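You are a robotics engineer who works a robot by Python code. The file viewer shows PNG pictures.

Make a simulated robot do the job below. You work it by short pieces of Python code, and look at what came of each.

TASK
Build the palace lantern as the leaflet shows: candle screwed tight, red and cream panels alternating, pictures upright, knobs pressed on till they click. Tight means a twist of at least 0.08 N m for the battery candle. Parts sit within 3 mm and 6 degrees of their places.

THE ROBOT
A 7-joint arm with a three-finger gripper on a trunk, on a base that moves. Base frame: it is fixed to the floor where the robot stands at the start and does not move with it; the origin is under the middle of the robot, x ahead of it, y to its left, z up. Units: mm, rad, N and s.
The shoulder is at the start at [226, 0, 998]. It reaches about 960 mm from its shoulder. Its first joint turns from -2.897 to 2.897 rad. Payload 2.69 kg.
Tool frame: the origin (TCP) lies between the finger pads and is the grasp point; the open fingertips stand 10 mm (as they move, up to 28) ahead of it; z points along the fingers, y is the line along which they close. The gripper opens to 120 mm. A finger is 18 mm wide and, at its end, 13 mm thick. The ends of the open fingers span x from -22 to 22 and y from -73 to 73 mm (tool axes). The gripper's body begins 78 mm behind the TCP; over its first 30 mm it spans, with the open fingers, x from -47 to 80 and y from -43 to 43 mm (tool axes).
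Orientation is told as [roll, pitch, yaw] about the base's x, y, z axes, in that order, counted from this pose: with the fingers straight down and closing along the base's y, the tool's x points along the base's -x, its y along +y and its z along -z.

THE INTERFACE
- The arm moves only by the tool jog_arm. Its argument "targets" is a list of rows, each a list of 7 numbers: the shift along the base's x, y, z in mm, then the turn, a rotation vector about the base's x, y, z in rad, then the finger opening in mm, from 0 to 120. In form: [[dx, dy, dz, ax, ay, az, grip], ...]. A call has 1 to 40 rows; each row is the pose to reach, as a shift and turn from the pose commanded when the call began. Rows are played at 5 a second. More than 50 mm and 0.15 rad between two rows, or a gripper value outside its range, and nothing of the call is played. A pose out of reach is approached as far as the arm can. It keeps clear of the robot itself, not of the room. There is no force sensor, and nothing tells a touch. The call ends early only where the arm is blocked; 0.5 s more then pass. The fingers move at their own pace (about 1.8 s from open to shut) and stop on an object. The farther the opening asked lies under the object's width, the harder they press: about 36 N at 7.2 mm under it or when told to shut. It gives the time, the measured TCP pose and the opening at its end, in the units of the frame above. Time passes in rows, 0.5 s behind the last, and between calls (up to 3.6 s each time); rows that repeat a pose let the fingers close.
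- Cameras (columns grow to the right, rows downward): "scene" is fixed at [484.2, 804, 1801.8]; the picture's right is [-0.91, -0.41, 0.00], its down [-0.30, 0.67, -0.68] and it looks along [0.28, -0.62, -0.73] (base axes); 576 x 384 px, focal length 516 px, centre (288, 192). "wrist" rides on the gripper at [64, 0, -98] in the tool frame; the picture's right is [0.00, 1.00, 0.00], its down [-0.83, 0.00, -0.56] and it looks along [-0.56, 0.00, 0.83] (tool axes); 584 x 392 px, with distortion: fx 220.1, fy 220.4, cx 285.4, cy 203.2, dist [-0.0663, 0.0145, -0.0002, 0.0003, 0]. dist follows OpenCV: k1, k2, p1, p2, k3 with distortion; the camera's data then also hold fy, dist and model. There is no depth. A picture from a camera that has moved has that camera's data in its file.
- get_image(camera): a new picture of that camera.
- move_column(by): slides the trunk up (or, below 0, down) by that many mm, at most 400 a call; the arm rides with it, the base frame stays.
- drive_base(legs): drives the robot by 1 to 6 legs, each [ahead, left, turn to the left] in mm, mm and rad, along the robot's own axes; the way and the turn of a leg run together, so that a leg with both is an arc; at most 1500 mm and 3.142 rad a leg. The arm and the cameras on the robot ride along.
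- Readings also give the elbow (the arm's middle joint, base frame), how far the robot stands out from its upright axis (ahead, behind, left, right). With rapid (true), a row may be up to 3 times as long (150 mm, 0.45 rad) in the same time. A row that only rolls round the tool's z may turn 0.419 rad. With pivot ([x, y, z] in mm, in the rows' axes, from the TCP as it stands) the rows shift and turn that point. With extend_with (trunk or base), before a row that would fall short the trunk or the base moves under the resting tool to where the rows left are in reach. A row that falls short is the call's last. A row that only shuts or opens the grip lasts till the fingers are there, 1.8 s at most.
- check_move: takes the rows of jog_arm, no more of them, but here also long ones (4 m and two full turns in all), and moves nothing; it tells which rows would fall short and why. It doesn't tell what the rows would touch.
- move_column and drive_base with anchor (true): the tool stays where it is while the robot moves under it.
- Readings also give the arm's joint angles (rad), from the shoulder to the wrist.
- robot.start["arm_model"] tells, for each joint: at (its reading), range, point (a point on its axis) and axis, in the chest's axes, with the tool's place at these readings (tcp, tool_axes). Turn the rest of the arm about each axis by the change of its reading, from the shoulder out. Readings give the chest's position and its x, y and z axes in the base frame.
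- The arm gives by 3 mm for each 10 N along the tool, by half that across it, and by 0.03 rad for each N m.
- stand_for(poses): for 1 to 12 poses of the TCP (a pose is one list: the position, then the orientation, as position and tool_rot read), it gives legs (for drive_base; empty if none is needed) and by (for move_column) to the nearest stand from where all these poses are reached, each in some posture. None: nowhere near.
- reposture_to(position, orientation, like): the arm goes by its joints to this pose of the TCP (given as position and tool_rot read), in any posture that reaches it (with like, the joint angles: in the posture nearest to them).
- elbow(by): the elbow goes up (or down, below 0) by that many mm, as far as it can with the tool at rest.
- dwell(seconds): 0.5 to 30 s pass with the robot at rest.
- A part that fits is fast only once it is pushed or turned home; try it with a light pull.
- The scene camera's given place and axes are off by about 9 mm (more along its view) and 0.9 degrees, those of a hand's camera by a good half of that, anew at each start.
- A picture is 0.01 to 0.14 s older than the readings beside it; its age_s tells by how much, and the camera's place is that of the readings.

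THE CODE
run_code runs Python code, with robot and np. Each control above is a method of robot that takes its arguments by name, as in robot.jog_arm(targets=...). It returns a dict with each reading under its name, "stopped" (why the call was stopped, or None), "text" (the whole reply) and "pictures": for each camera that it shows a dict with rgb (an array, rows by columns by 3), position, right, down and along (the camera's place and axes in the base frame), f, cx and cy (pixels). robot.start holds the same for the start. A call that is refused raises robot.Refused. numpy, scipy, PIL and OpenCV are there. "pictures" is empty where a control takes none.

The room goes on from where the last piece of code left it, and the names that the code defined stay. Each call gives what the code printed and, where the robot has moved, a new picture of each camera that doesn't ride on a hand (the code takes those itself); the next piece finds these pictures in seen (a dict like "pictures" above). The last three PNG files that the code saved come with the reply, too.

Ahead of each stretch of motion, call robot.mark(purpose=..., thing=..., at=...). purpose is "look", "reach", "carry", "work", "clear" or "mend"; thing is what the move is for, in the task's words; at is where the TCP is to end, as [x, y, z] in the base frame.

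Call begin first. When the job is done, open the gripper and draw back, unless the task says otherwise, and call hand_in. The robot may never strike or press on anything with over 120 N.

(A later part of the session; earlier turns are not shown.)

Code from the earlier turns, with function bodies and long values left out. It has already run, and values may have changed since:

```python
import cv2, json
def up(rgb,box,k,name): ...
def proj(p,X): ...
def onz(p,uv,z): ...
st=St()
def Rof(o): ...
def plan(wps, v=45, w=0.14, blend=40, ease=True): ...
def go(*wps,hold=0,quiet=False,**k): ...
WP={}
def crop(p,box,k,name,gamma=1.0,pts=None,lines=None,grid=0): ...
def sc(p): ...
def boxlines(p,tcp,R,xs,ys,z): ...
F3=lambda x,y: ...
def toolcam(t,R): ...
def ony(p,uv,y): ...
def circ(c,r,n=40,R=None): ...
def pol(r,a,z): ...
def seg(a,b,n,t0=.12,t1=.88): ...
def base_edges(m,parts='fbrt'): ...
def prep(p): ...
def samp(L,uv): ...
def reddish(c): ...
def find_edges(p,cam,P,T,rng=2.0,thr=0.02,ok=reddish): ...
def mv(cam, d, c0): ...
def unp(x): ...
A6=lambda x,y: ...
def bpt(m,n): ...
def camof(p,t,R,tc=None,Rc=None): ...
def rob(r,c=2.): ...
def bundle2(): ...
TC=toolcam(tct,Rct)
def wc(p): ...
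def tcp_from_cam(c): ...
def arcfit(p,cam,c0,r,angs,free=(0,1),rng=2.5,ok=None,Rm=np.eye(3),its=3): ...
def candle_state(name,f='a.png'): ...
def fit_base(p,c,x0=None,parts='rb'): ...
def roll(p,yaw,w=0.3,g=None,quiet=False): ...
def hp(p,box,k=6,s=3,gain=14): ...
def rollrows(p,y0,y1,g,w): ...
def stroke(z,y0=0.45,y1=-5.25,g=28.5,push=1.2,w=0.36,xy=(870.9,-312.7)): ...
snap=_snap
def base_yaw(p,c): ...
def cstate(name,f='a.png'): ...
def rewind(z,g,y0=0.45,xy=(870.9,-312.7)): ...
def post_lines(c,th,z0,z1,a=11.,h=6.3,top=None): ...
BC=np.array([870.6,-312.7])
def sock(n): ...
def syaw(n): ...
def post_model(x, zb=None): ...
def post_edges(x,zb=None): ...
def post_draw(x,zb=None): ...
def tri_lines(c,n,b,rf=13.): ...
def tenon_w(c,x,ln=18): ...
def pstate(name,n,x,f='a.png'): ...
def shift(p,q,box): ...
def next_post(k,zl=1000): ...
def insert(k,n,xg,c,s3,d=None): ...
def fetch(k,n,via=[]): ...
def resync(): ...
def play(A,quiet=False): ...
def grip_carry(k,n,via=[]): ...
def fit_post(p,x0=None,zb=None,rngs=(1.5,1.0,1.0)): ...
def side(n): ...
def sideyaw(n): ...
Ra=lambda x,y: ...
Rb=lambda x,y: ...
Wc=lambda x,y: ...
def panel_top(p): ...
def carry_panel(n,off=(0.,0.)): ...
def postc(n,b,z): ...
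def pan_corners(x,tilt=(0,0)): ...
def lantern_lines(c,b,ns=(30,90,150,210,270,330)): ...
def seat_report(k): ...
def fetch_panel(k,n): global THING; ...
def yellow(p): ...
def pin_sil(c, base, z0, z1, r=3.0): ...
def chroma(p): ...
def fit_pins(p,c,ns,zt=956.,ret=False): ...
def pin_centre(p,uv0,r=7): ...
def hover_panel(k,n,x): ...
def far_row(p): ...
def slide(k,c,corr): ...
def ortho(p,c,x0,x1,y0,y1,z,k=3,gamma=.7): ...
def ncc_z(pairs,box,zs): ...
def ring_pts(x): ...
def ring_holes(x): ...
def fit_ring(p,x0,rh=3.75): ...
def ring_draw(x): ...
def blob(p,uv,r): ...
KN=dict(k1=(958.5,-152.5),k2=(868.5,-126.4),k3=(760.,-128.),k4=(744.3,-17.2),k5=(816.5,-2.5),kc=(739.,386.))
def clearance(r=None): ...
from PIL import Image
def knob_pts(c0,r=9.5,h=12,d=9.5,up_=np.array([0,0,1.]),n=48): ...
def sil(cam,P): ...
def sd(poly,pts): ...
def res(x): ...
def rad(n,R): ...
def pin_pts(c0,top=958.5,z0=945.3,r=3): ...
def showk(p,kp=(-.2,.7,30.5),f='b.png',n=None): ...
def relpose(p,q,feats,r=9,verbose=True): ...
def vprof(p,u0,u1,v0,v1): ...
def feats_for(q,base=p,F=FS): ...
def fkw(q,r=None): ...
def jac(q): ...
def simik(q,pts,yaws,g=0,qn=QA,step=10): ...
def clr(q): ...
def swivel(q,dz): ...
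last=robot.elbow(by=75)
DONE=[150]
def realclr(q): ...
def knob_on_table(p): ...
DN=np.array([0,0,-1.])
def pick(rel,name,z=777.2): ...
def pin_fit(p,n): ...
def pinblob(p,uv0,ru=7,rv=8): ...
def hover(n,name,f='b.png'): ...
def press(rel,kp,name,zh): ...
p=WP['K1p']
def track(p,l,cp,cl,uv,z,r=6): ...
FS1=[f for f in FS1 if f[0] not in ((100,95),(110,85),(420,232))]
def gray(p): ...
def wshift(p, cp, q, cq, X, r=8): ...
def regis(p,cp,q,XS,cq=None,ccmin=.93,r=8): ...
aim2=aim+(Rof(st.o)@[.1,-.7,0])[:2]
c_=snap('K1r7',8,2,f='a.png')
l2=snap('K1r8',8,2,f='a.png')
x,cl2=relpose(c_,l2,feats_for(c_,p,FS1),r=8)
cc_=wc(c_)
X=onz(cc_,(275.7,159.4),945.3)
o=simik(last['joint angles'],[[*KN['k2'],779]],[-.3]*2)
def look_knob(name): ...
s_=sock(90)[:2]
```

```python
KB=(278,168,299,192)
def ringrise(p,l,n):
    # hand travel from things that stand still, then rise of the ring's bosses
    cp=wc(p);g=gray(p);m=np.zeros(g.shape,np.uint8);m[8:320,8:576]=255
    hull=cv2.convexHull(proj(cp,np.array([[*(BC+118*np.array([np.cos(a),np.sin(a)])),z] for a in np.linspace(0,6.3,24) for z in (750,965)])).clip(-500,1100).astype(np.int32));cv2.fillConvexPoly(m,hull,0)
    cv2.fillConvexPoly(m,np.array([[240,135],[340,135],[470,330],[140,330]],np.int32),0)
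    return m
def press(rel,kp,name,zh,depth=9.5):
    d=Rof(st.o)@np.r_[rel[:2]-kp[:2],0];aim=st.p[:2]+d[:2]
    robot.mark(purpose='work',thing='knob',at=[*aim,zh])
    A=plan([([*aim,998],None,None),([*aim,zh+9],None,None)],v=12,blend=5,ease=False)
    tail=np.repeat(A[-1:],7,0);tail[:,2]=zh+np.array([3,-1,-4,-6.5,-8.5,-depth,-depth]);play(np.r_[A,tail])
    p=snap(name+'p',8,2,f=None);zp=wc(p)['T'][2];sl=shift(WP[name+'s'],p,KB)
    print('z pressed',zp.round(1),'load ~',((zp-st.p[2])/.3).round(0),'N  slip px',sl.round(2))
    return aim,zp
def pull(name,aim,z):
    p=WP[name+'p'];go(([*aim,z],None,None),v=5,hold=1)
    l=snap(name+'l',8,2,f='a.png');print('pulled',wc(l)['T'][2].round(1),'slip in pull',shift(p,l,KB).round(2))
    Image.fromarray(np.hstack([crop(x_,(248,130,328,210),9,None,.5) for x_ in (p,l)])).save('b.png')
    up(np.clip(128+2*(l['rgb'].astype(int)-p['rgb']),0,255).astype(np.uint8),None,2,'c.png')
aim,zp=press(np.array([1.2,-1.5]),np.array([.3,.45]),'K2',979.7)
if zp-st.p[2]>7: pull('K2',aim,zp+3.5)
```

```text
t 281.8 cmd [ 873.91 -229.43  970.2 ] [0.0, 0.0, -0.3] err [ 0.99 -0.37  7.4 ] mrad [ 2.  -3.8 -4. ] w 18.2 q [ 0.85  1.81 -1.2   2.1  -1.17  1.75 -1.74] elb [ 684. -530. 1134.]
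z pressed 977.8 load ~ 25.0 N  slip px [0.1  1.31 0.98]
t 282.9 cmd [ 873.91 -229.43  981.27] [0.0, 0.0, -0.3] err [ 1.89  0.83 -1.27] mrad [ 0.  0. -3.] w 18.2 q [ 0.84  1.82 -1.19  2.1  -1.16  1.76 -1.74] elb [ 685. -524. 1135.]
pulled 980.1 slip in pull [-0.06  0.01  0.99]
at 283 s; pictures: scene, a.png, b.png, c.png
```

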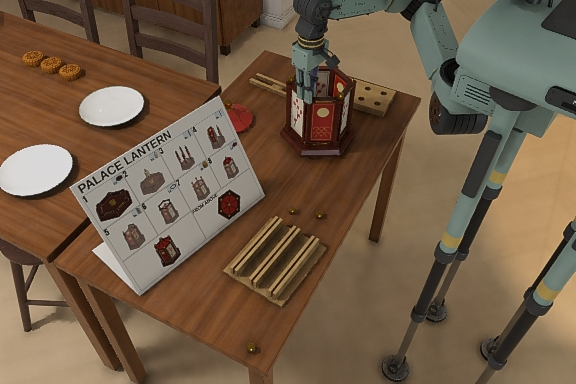

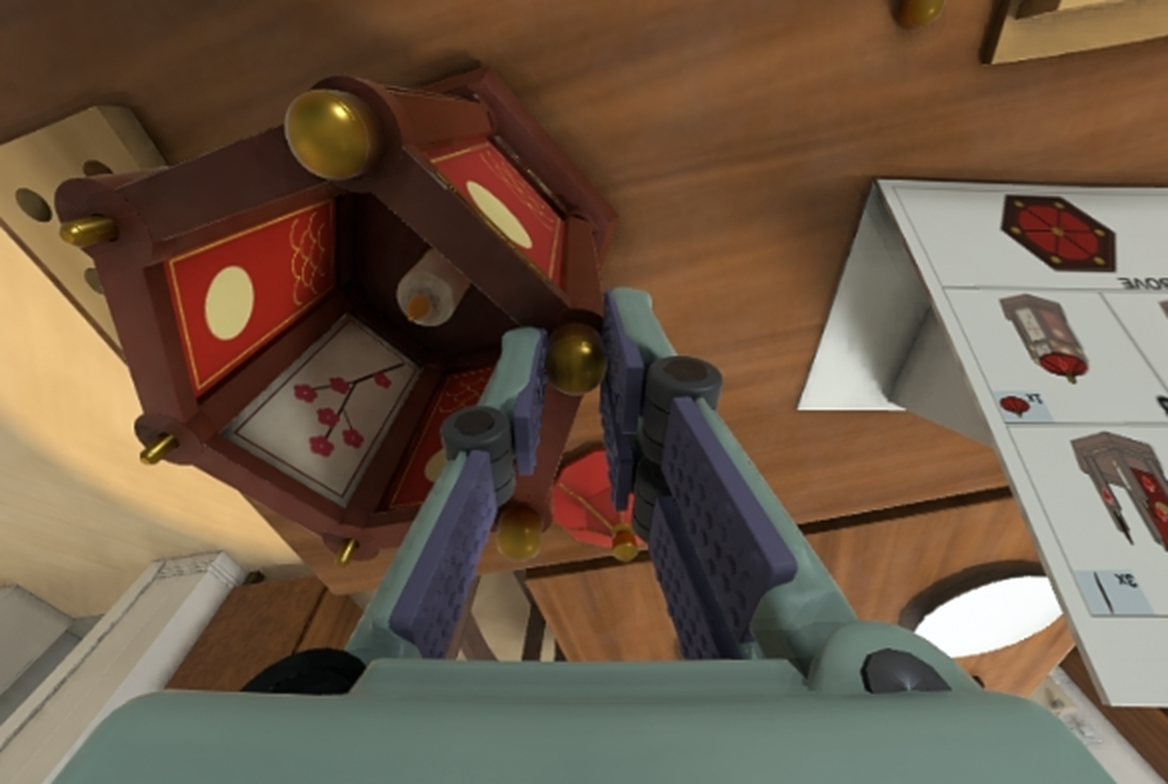

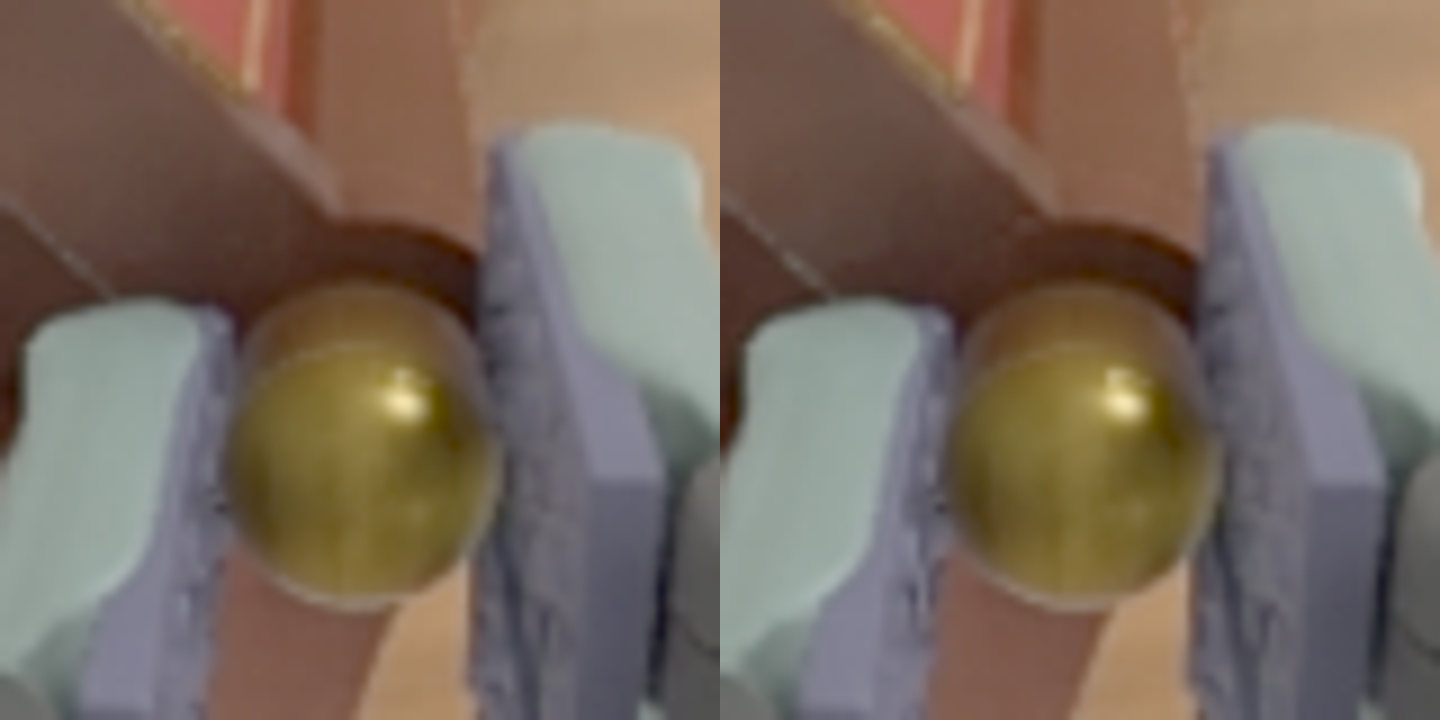

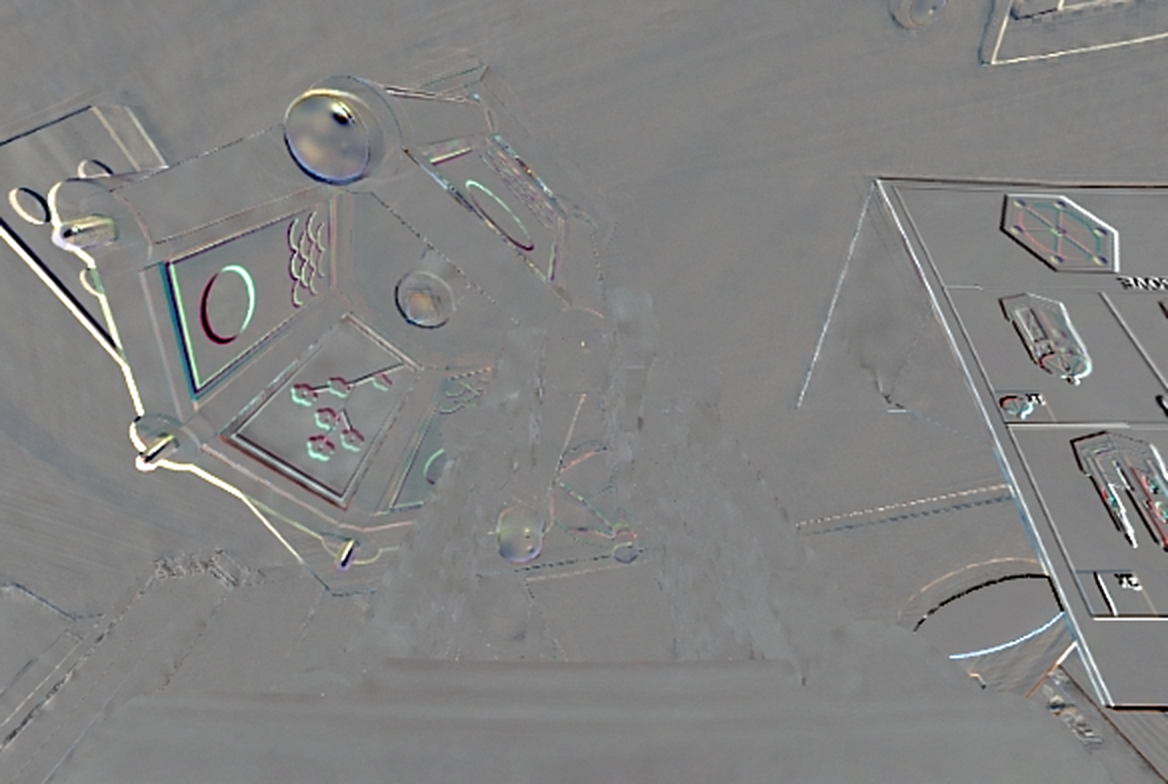

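```python
p=WP['K2p'];l=WP['K2l']
FS2=[((17,102),780),((46,54),780),((243,35),757),((494,30),750),((439,91),747),((401,204),747),((445,200),747),((213,152),850),((160,222),870),((192,190),810),((155,125),790),((293,240),765),((500,281),750),((308,108),750)]
x,cl=relpose(p,l,FS2,r=8);cp=wc(p)
for uv,z in [((286,154),945),((259,268),957),((166,68),960),((178,275),945),((78,215),945)]:track(p,l,cp,cl,uv,z,6)
def leave(aim,zp,k,yaw,via=None):
    robot.mark(purpose='work',thing='knob',at=[*aim,zp-3])
    go(([*aim,zp-3],None,None),v=4,quiet=True)
    robot.mark(purpose='clear',thing='knob',at=[*aim,1005])
    go((None,None,30),quiet=True)
    robot.mark(purpose='reach',thing='knob',at=[*KN[k],779])
    w=[([*aim,1012],None,32)]+(via or [])+[([*KN[k],880],yaw,32),([*KN[k],812],None,32)]
    go(*w,blend=35);print(realclr(last['joint angles']))
    o=simik(last['joint angles'],[[*KN[k],779]],[yaw]*2);print(realclr(o[0]))
if x[2]>1.8 and abs(shift(p,l,(274,149,299,160))[1])<.6:
    DONE.append(90);leave(aim,zp,'k5',-.575,[([850,-130,1005],-.4,32)]);rel=look_knob('K5h')
```

```text
rel [ 0.41  0.31  2.25 -2.61  3.71  1.35] n 13 rms 0.149
(286, 154) shift [-0.23  0.15  0.99] vs static [0.21 1.82] per mm up [-0.    0.58] rise 3.1
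(259, 268) shift [-1.21 -2.34  0.97] vs static [-0.9  -0.09] per mm up [-0.12  0.96] rise 0.0
(166, 68) shift [-1.34 -3.05  0.99] vs static [-3.16 -2.02] per mm up [-0.96  0.09] rise 3.0
(178, 275) shift [-0.12 -1.76  0.99] vs static [-0.51  0.48] per mm up [-0.4   0.85] rise 0.7
(78, 215) shift [ 1.61 -2.42  0.97] vs static [-0.33  0.11] per mm up [-0.95  0.75] rise 0.3
t 286.9 cmd [819.   -1.5 812. ] [0.0, 0.0, -0.575] err [-0.2  1.8 -1.1] mrad [1.  5.3 0. ] w 32.5 q [ 0.2   1.8  -1.66  2.16 -1.42  1.37 -0.88] elb [ 831. -357. 1112.]
(np.float64(127.0), array([ 845., -207., 1088.]), array([ 875., -228.,  966.]))
(np.float64(105.0), array([ 847., -207., 1065.]), array([ 875., -228.,  966.]))
[-1.   -3.85 64.9 ] 0.9407063647843423
at 287 s; pictures: scene, a.png, b.png
```

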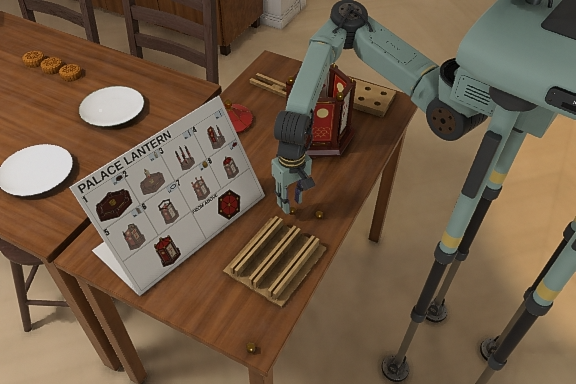

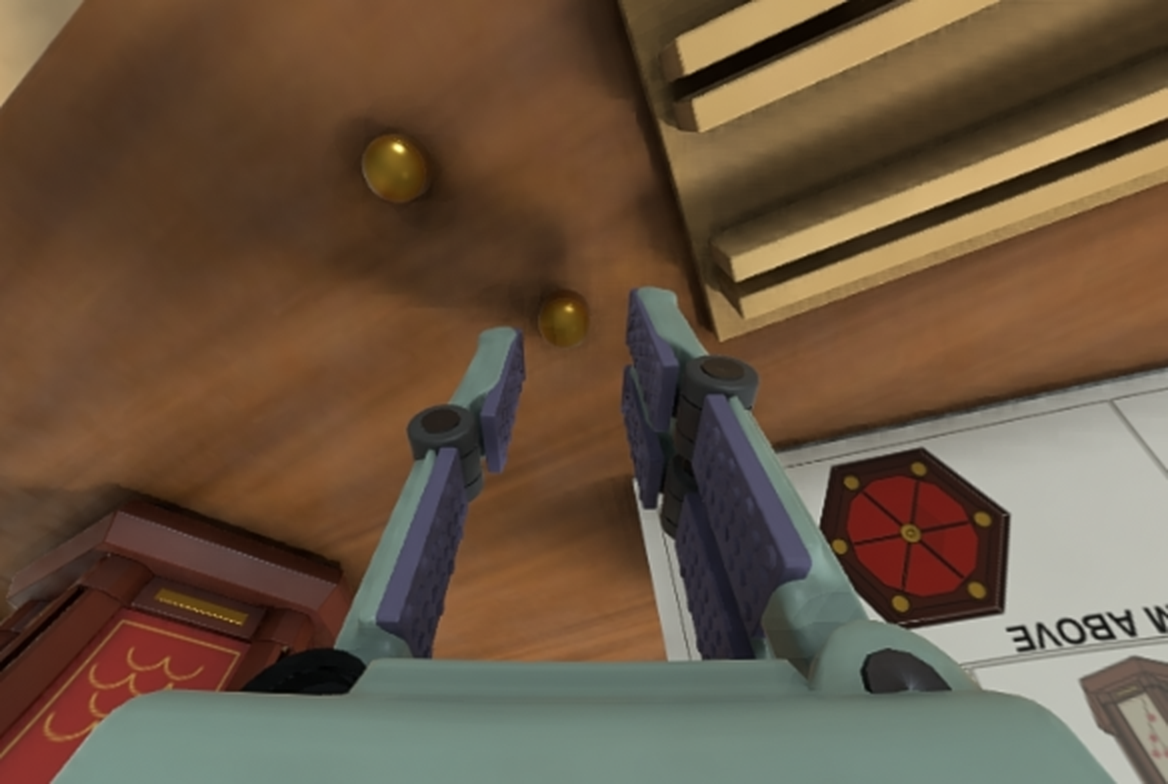

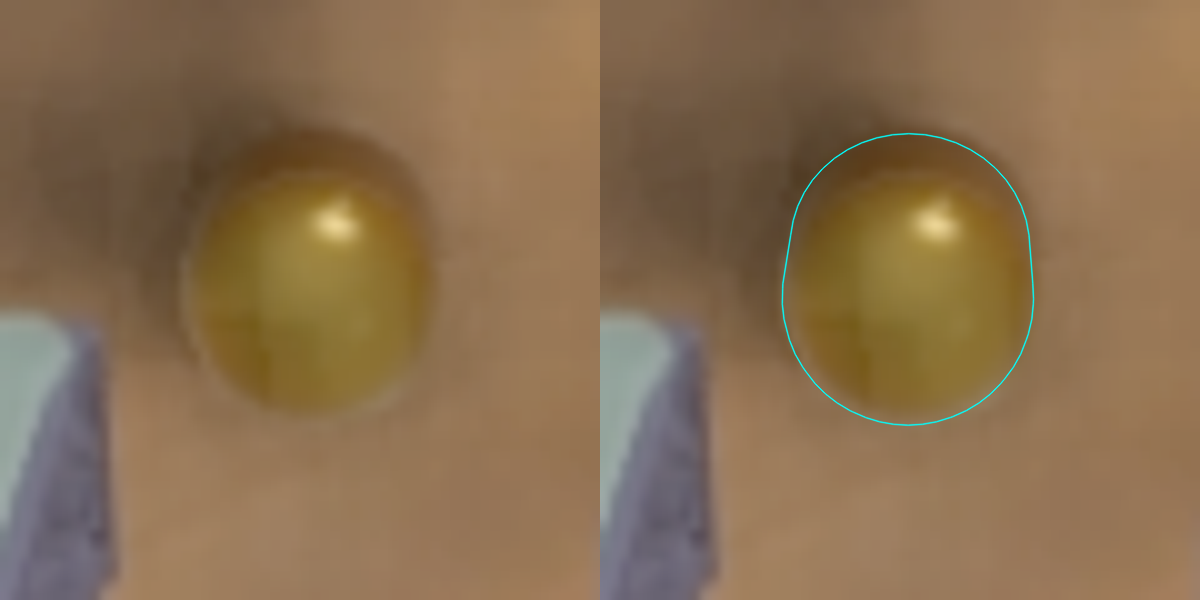

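```python
c=wc(WP['K5h']);print('k4 now',onz(c,(197.5,84),757))
pick(np.array([-.6,-3.8]),'K5g',779.4)
s_=sock(270)[:2];robot.mark(purpose='carry',thing='knob',at=[*s_,979])
go(([*st.p[:2],850],None,None),([833,-140,1023],None,None),([*s_,1023],None,None),blend=50)
rel,kp=hover(270,'K5s')
```

```text
k4 now [744.35 -18.36 757.  ]
t 287.7 cmd [817.33  -5.54 779.4 ] [0.0, 0.0, -0.575] err [ 0.87 -0.86 -0.5 ] mrad [ 2.4  5.6 -2. ] w 29.3 q [ 0.2   1.77 -1.73  2.18 -1.49  1.33 -0.86] elb [ 830. -356. 1098.]
t 289.5 cmd [817.33  -5.54 779.4 ] [0.0, 0.0, -0.575] err [0.47 0.04 0.6 ] mrad [ 2.4  5.6 -2. ] w 18.8 q [ 0.2   1.77 -1.73  2.18 -1.49  1.33 -0.86] elb [ 830. -356. 1098.]
in hand vs first knob [-0.82 -2.63  0.95]
t 292.9 cmd [ 865.86 -397.57 1023.  ] [0.0, 0.0, -0.575] err [1.34 0.27 0.  ] mrad [-0.5 -0.8  1. ] w 18.8 q [ 1.21  1.87 -1.15  1.95 -1.12  1.83 -1.96] elb [ 566. -568. 1152.]
pin [ 866.28 -397.8   952.  ] nominal [ 865.9 -397.6] area 114.0 rel [ 0.53 -0.86 70.79] knob [ 1.77  0.48 30.5 ] 0.98 T [ 867.1 -397.3 1022.8]
at 293 s; pictures: scene, a.png, b.png
```

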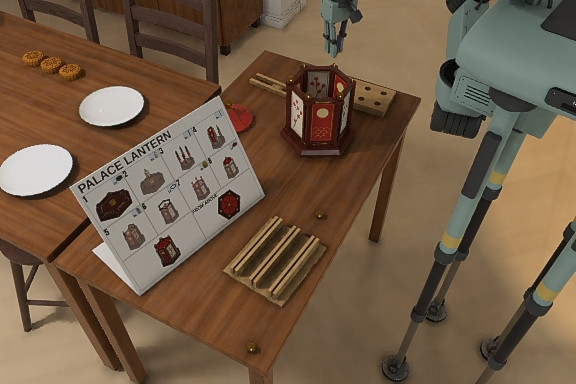

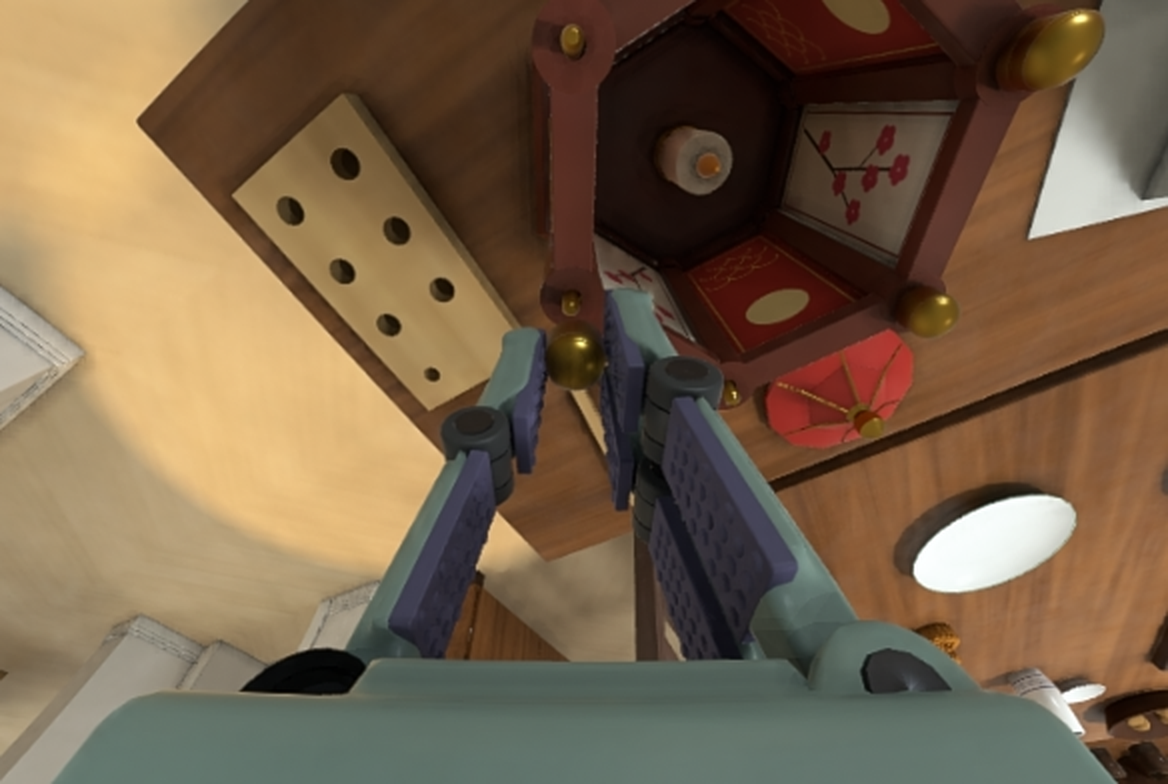

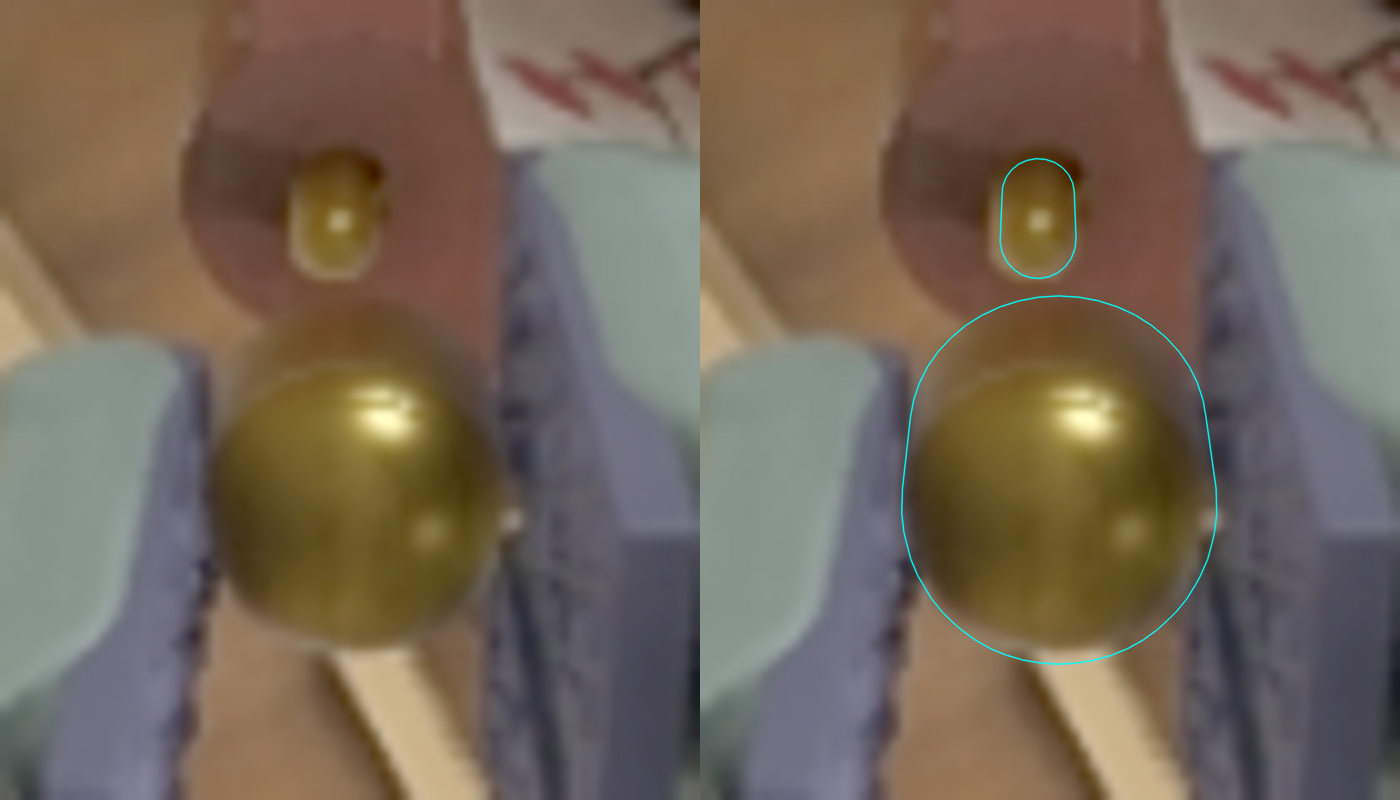

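```python
aim,zp=press(np.array([.5,-1.6]),np.array([.7,.48]),'K5',979.6,depth=9.8)
if zp-st.p[2]>6.8:
    pull('K5',aim,zp+3.5)
    print('boss',shift(WP['K5p'],WP['K5l'],(268,146,296,160)).round(2))
```

```text
t 295.0 cmd [ 864.89 -399.42  969.8 ] [0.0, 0.0, -0.575] err [0.41 2.12 5.6 ] mrad [-1.5 -9.7 -1. ] w 18.8 q [ 1.24  1.82 -1.23  2.02 -1.19  1.75 -1.94] elb [ 560. -573. 1132.]
z pressed 976.0 load ~ 21.0 N  slip px [0.11 2.08 0.98]
at 295 s; pictures: scene
```

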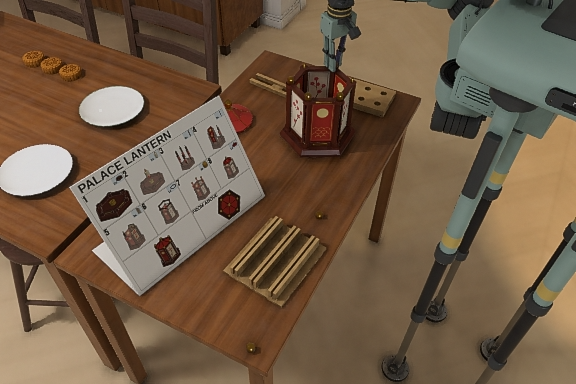

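```python
go(([*aim,967.6],None,None),v=2)
p=snap('K5p',8,2,f=None);zp=wc(p)['T'][2];print('z pressed',zp.round(1),'load ~',((zp-st.p[2])/.3).round(0),'N  slip px',shift(WP['K5s'],p,KB).round(2))
pull('K5',aim,zp+3.8)
l=WP['K5l'];print('boss',shift(p,l,(268,146,296,160)).round(2))
```

```text
t 295.6 cmd [ 864.89 -399.42  967.6 ] [0.0, 0.0, -0.575] err [1.01 0.92 7.9 ] mrad [-2.4 -9.2 -1. ] w 18.8 q [ 1.23  1.82 -1.23  2.02 -1.2   1.75 -1.94] elb [ 560. -573. 1132.]
z pressed 975.8 load ~ 27.0 N  slip px [0.15 3.08 0.98]
t 296.8 cmd [ 864.89 -399.42  979.61] [0.0, 0.0, -0.575] err [0.81 2.12 0.29] mrad [-3.  -2.8 -1. ] w 18.8 q [ 1.24  1.82 -1.22  2.02 -1.18  1.76 -1.95] elb [ 560. -576. 1131.]
pulled 980.1 slip in pull [ 0.02 -0.06  1.  ]
boss [ 0.48 -1.33  0.99]
at 297 s; pictures: scene, a.png, b.png, c.png
```

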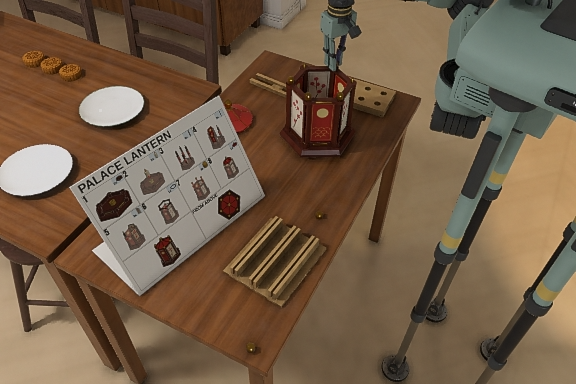

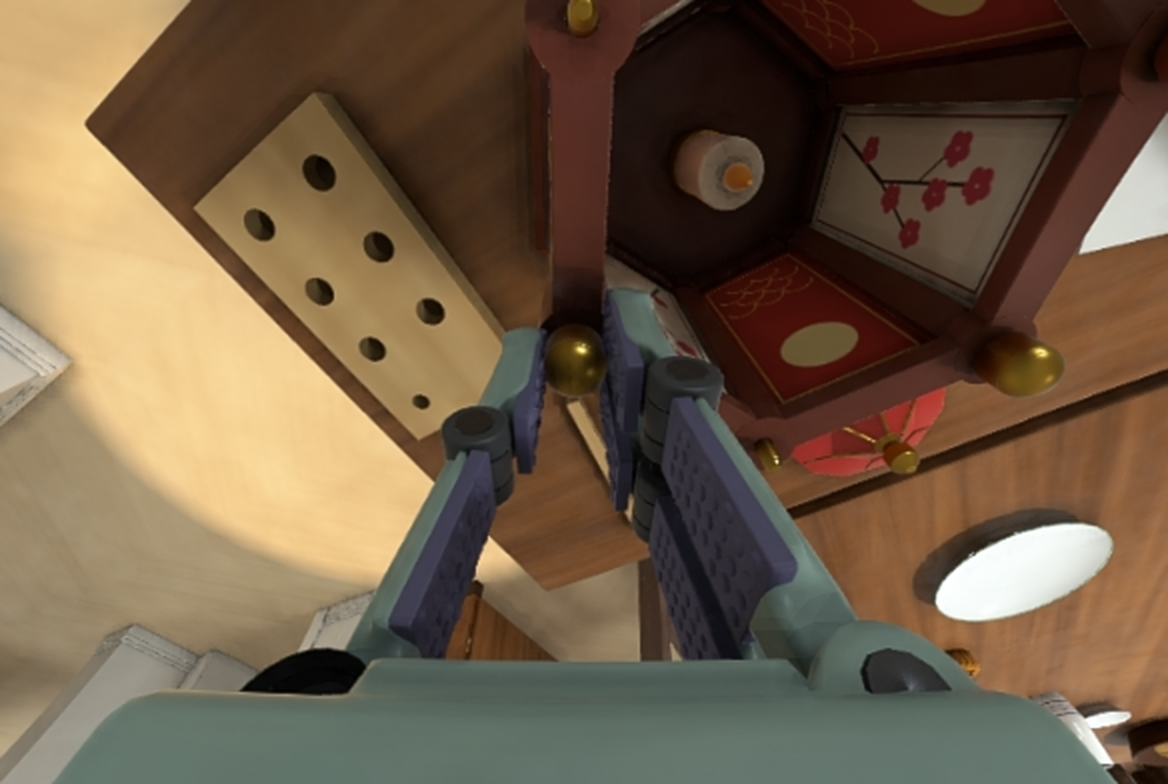

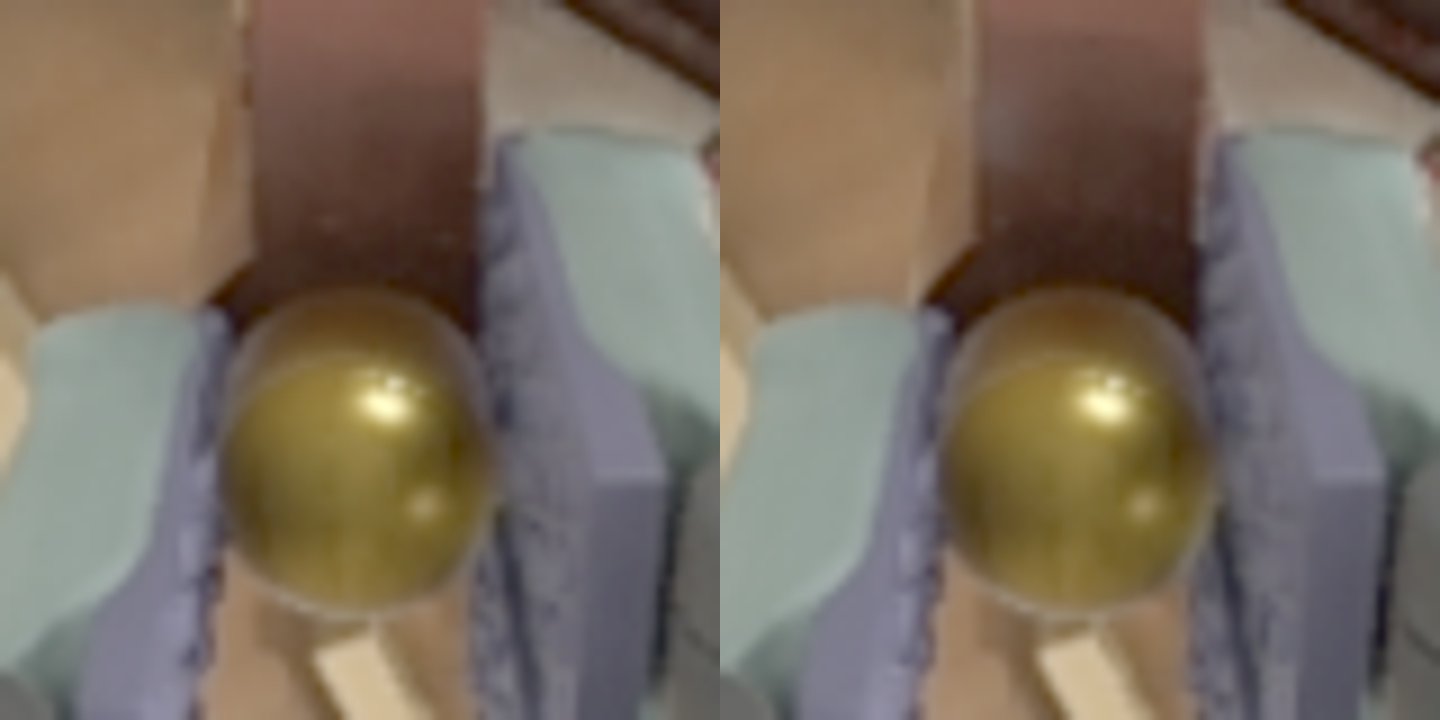

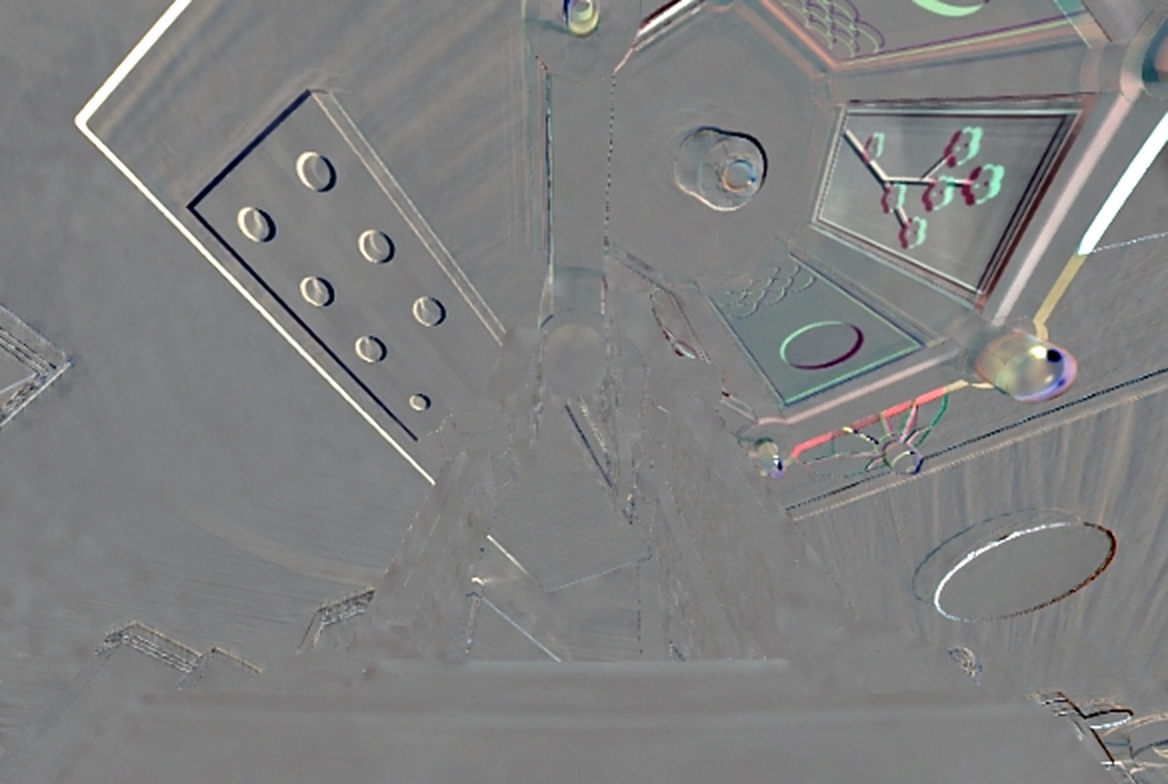

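```python
FS5=[((43,61),747),((157,86),780),((127,112),780),((188,122),780),((158,146),780),((214,155),780),((185,174),780),((369,88),850),((448,99),810),((492,92),870),((410,171),880),((378,142),800),((452,229),800),((470,298),750),((550,275),750),((415,10),800)]
x,cl=relpose(p,l,FS5,r=8);cp=wc(p)
for uv,z in [((276,157),945),((272,33),945),((310,33),945),((385,228),956),((398,228),945),((512,184),958),((291,7),958),((520,165),945)]:track(p,l,cp,cl,uv,z,6)
Image.fromarray(np.hstack([crop(x_,(360,205,420,250),13,None,.45) for x_ in (p,l)])).save('a.png')
Image.fromarray(np.hstack([crop(x_,(470,150,545,210),10,None,.45) for x_ in (p,l)])).save('b.png')
```

```text
rel [-0.68 -0.03  4.44  3.47  5.68  1.2 ] n 13 rms 0.122
(276, 157) shift [ 0.46 -1.56  0.99] vs static [-0.46  0.08] per mm up [-0.05  0.6 ] rise 0.2
(272, 33) shift [-0.08 -0.18  0.92] vs static [-1.63 -2.93] per mm up [-0.09 -0.17] rise 17.3
(310, 33) shift [-0.17  2.03  0.99] vs static [-0.12 -0.79] per mm up [ 0.19 -0.17] rise 1.7
(385, 228) shift [-1.44 -2.51  0.96] vs static [0.46 0.44] per mm up [0.49 0.89] rise 0.6
(398, 228) shift [-2.3  -2.22  0.93] vs static [-0.27  0.33] per mm up [0.51 0.81] rise 0.1
(512, 184) shift [-5.45  1.92  0.96] vs static [0.37 4.12] per mm up [1.25 0.74] rise 1.7
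(291, 7) shift [1.28 3.48 0.97] vs static [ 0.39 -0.77] per mm up [ 0.06 -0.42] rise 1.9
(520, 165) shift [-5.5  -1.26  0.99] vs static [0.41 0.2 ] per mm up [1.24 0.61] rise 0.3
at 297 s; pictures: a.png, b.png
```

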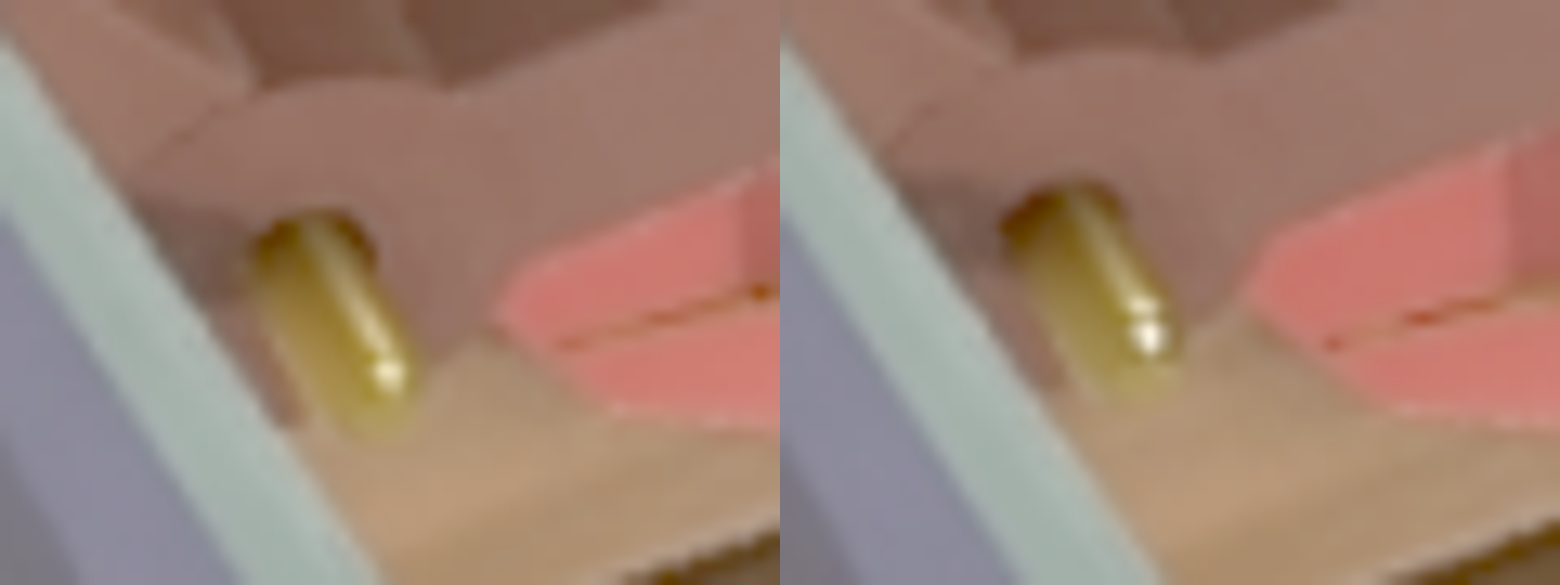

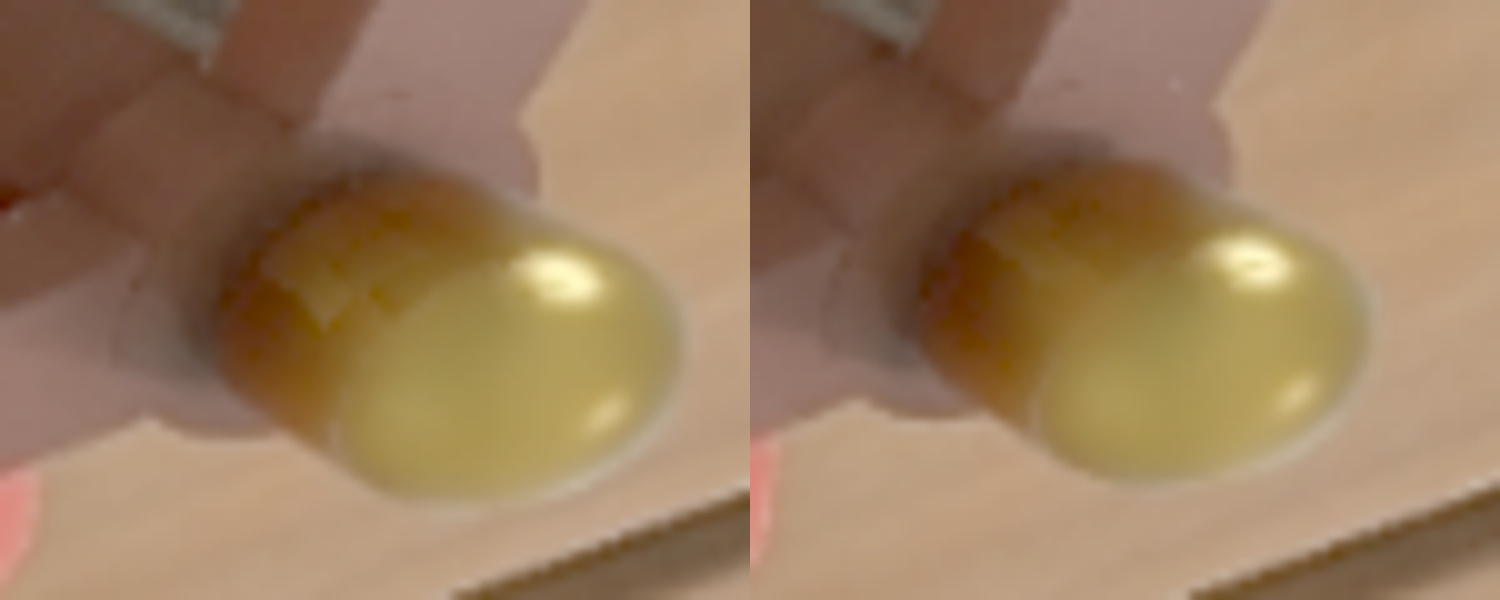

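```python
robot.mark(purpose='mend',thing='knob',at=[*aim,978])
aim2=aim+(Rof(st.o)@[.9,0,0])[:2]
go(([*aim,975.8],None,None),v=5,quiet=True)
go((None,None,23),([*aim2,979.6],None,23),v=5,quiet=True)
go((None,None,0),hold=2)
g=snap('K5s',8,2,f=None);print(wc(g)['T'],shift(WP['K3s'],g,KB).round(2))
go(([*aim2,970],None,None),v=2.5,hold=1)
p=snap('K5p',8,2,f=None);zp=wc(p)['T'][2];print('z pressed',zp.round(1),'slip px',shift(g,p,KB).round(2))
x,_=relpose(g,p,feats_for(g,p,FS5),r=8);print('load',((9.6+x[2])/.3).round(0))
pull('K5',aim2,979.6+x[2]+3.5)
l=WP['K5l'];x,cl=relpose(p,l,FS5,r=8);cp=wc(p)
for uv,z in [((276,157),945),((398,228),945),((520,165),945)]:track(p,l,cp,cl,uv,z,6)
```

```text
t 300.1 cmd [ 864.14 -398.93  979.6 ] [0.0, 0.0, -0.575] err [ 1.06  2.03 -1.1 ] mrad [-3.  -2.8 -1. ] w 18.1 q [ 1.24  1.82 -1.22  2.02 -1.18  1.76 -1.94] elb [ 561. -577. 1134.]
[ 864.7  -396.84  979.25] [0.2  0.78 0.98]
t 301.5 cmd [ 864.14 -398.93  970.  ] [0.0, 0.0, -0.575] err [0.46 1.53 7.1 ] mrad [-0.7 -6.7 -1. ] w 18.1 q [ 1.24  1.82 -1.22  2.03 -1.19  1.76 -1.94] elb [ 562. -575. 1128.]
z pressed 978.0 slip px [-0.02  1.43  0.99]
rel [-0.19  0.46 -2.96 -3.4  -5.98  0.64] n 14 rms 0.097
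load 22.0
t 302.5 cmd [ 864.14 -398.93  980.14] [0.0, 0.0, -0.575] err [1.56 0.53 0.26] mrad [-2.4 -5.6 -1. ] w 18.1 q [ 1.24  1.82 -1.22  2.02 -1.18  1.76 -1.94] elb [ 563. -576. 1132.]
pulled 980.2 slip in pull [0.02 0.18 0.99]
rel [ 0.82 -0.8   2.84  3.8   5.4  -0.99] n 13 rms 0.074
(276, 157) shift [ 0.21 -0.02  1.  ] vs static [-0.24  3.07] per mm up [-0.05  0.59] rise 5.2
(398, 228) shift [ 0.21 -0.55  0.96] vs static [0.85 2.48] per mm up [0.52 0.8 ] rise 2.7
(520, 165) shift [-1.41 -2.04  0.99] vs static [1.15 1.16] per mm up [1.26 0.59] rise 1.1
at 303 s; pictures: scene, a.png, b.png, c.png
```

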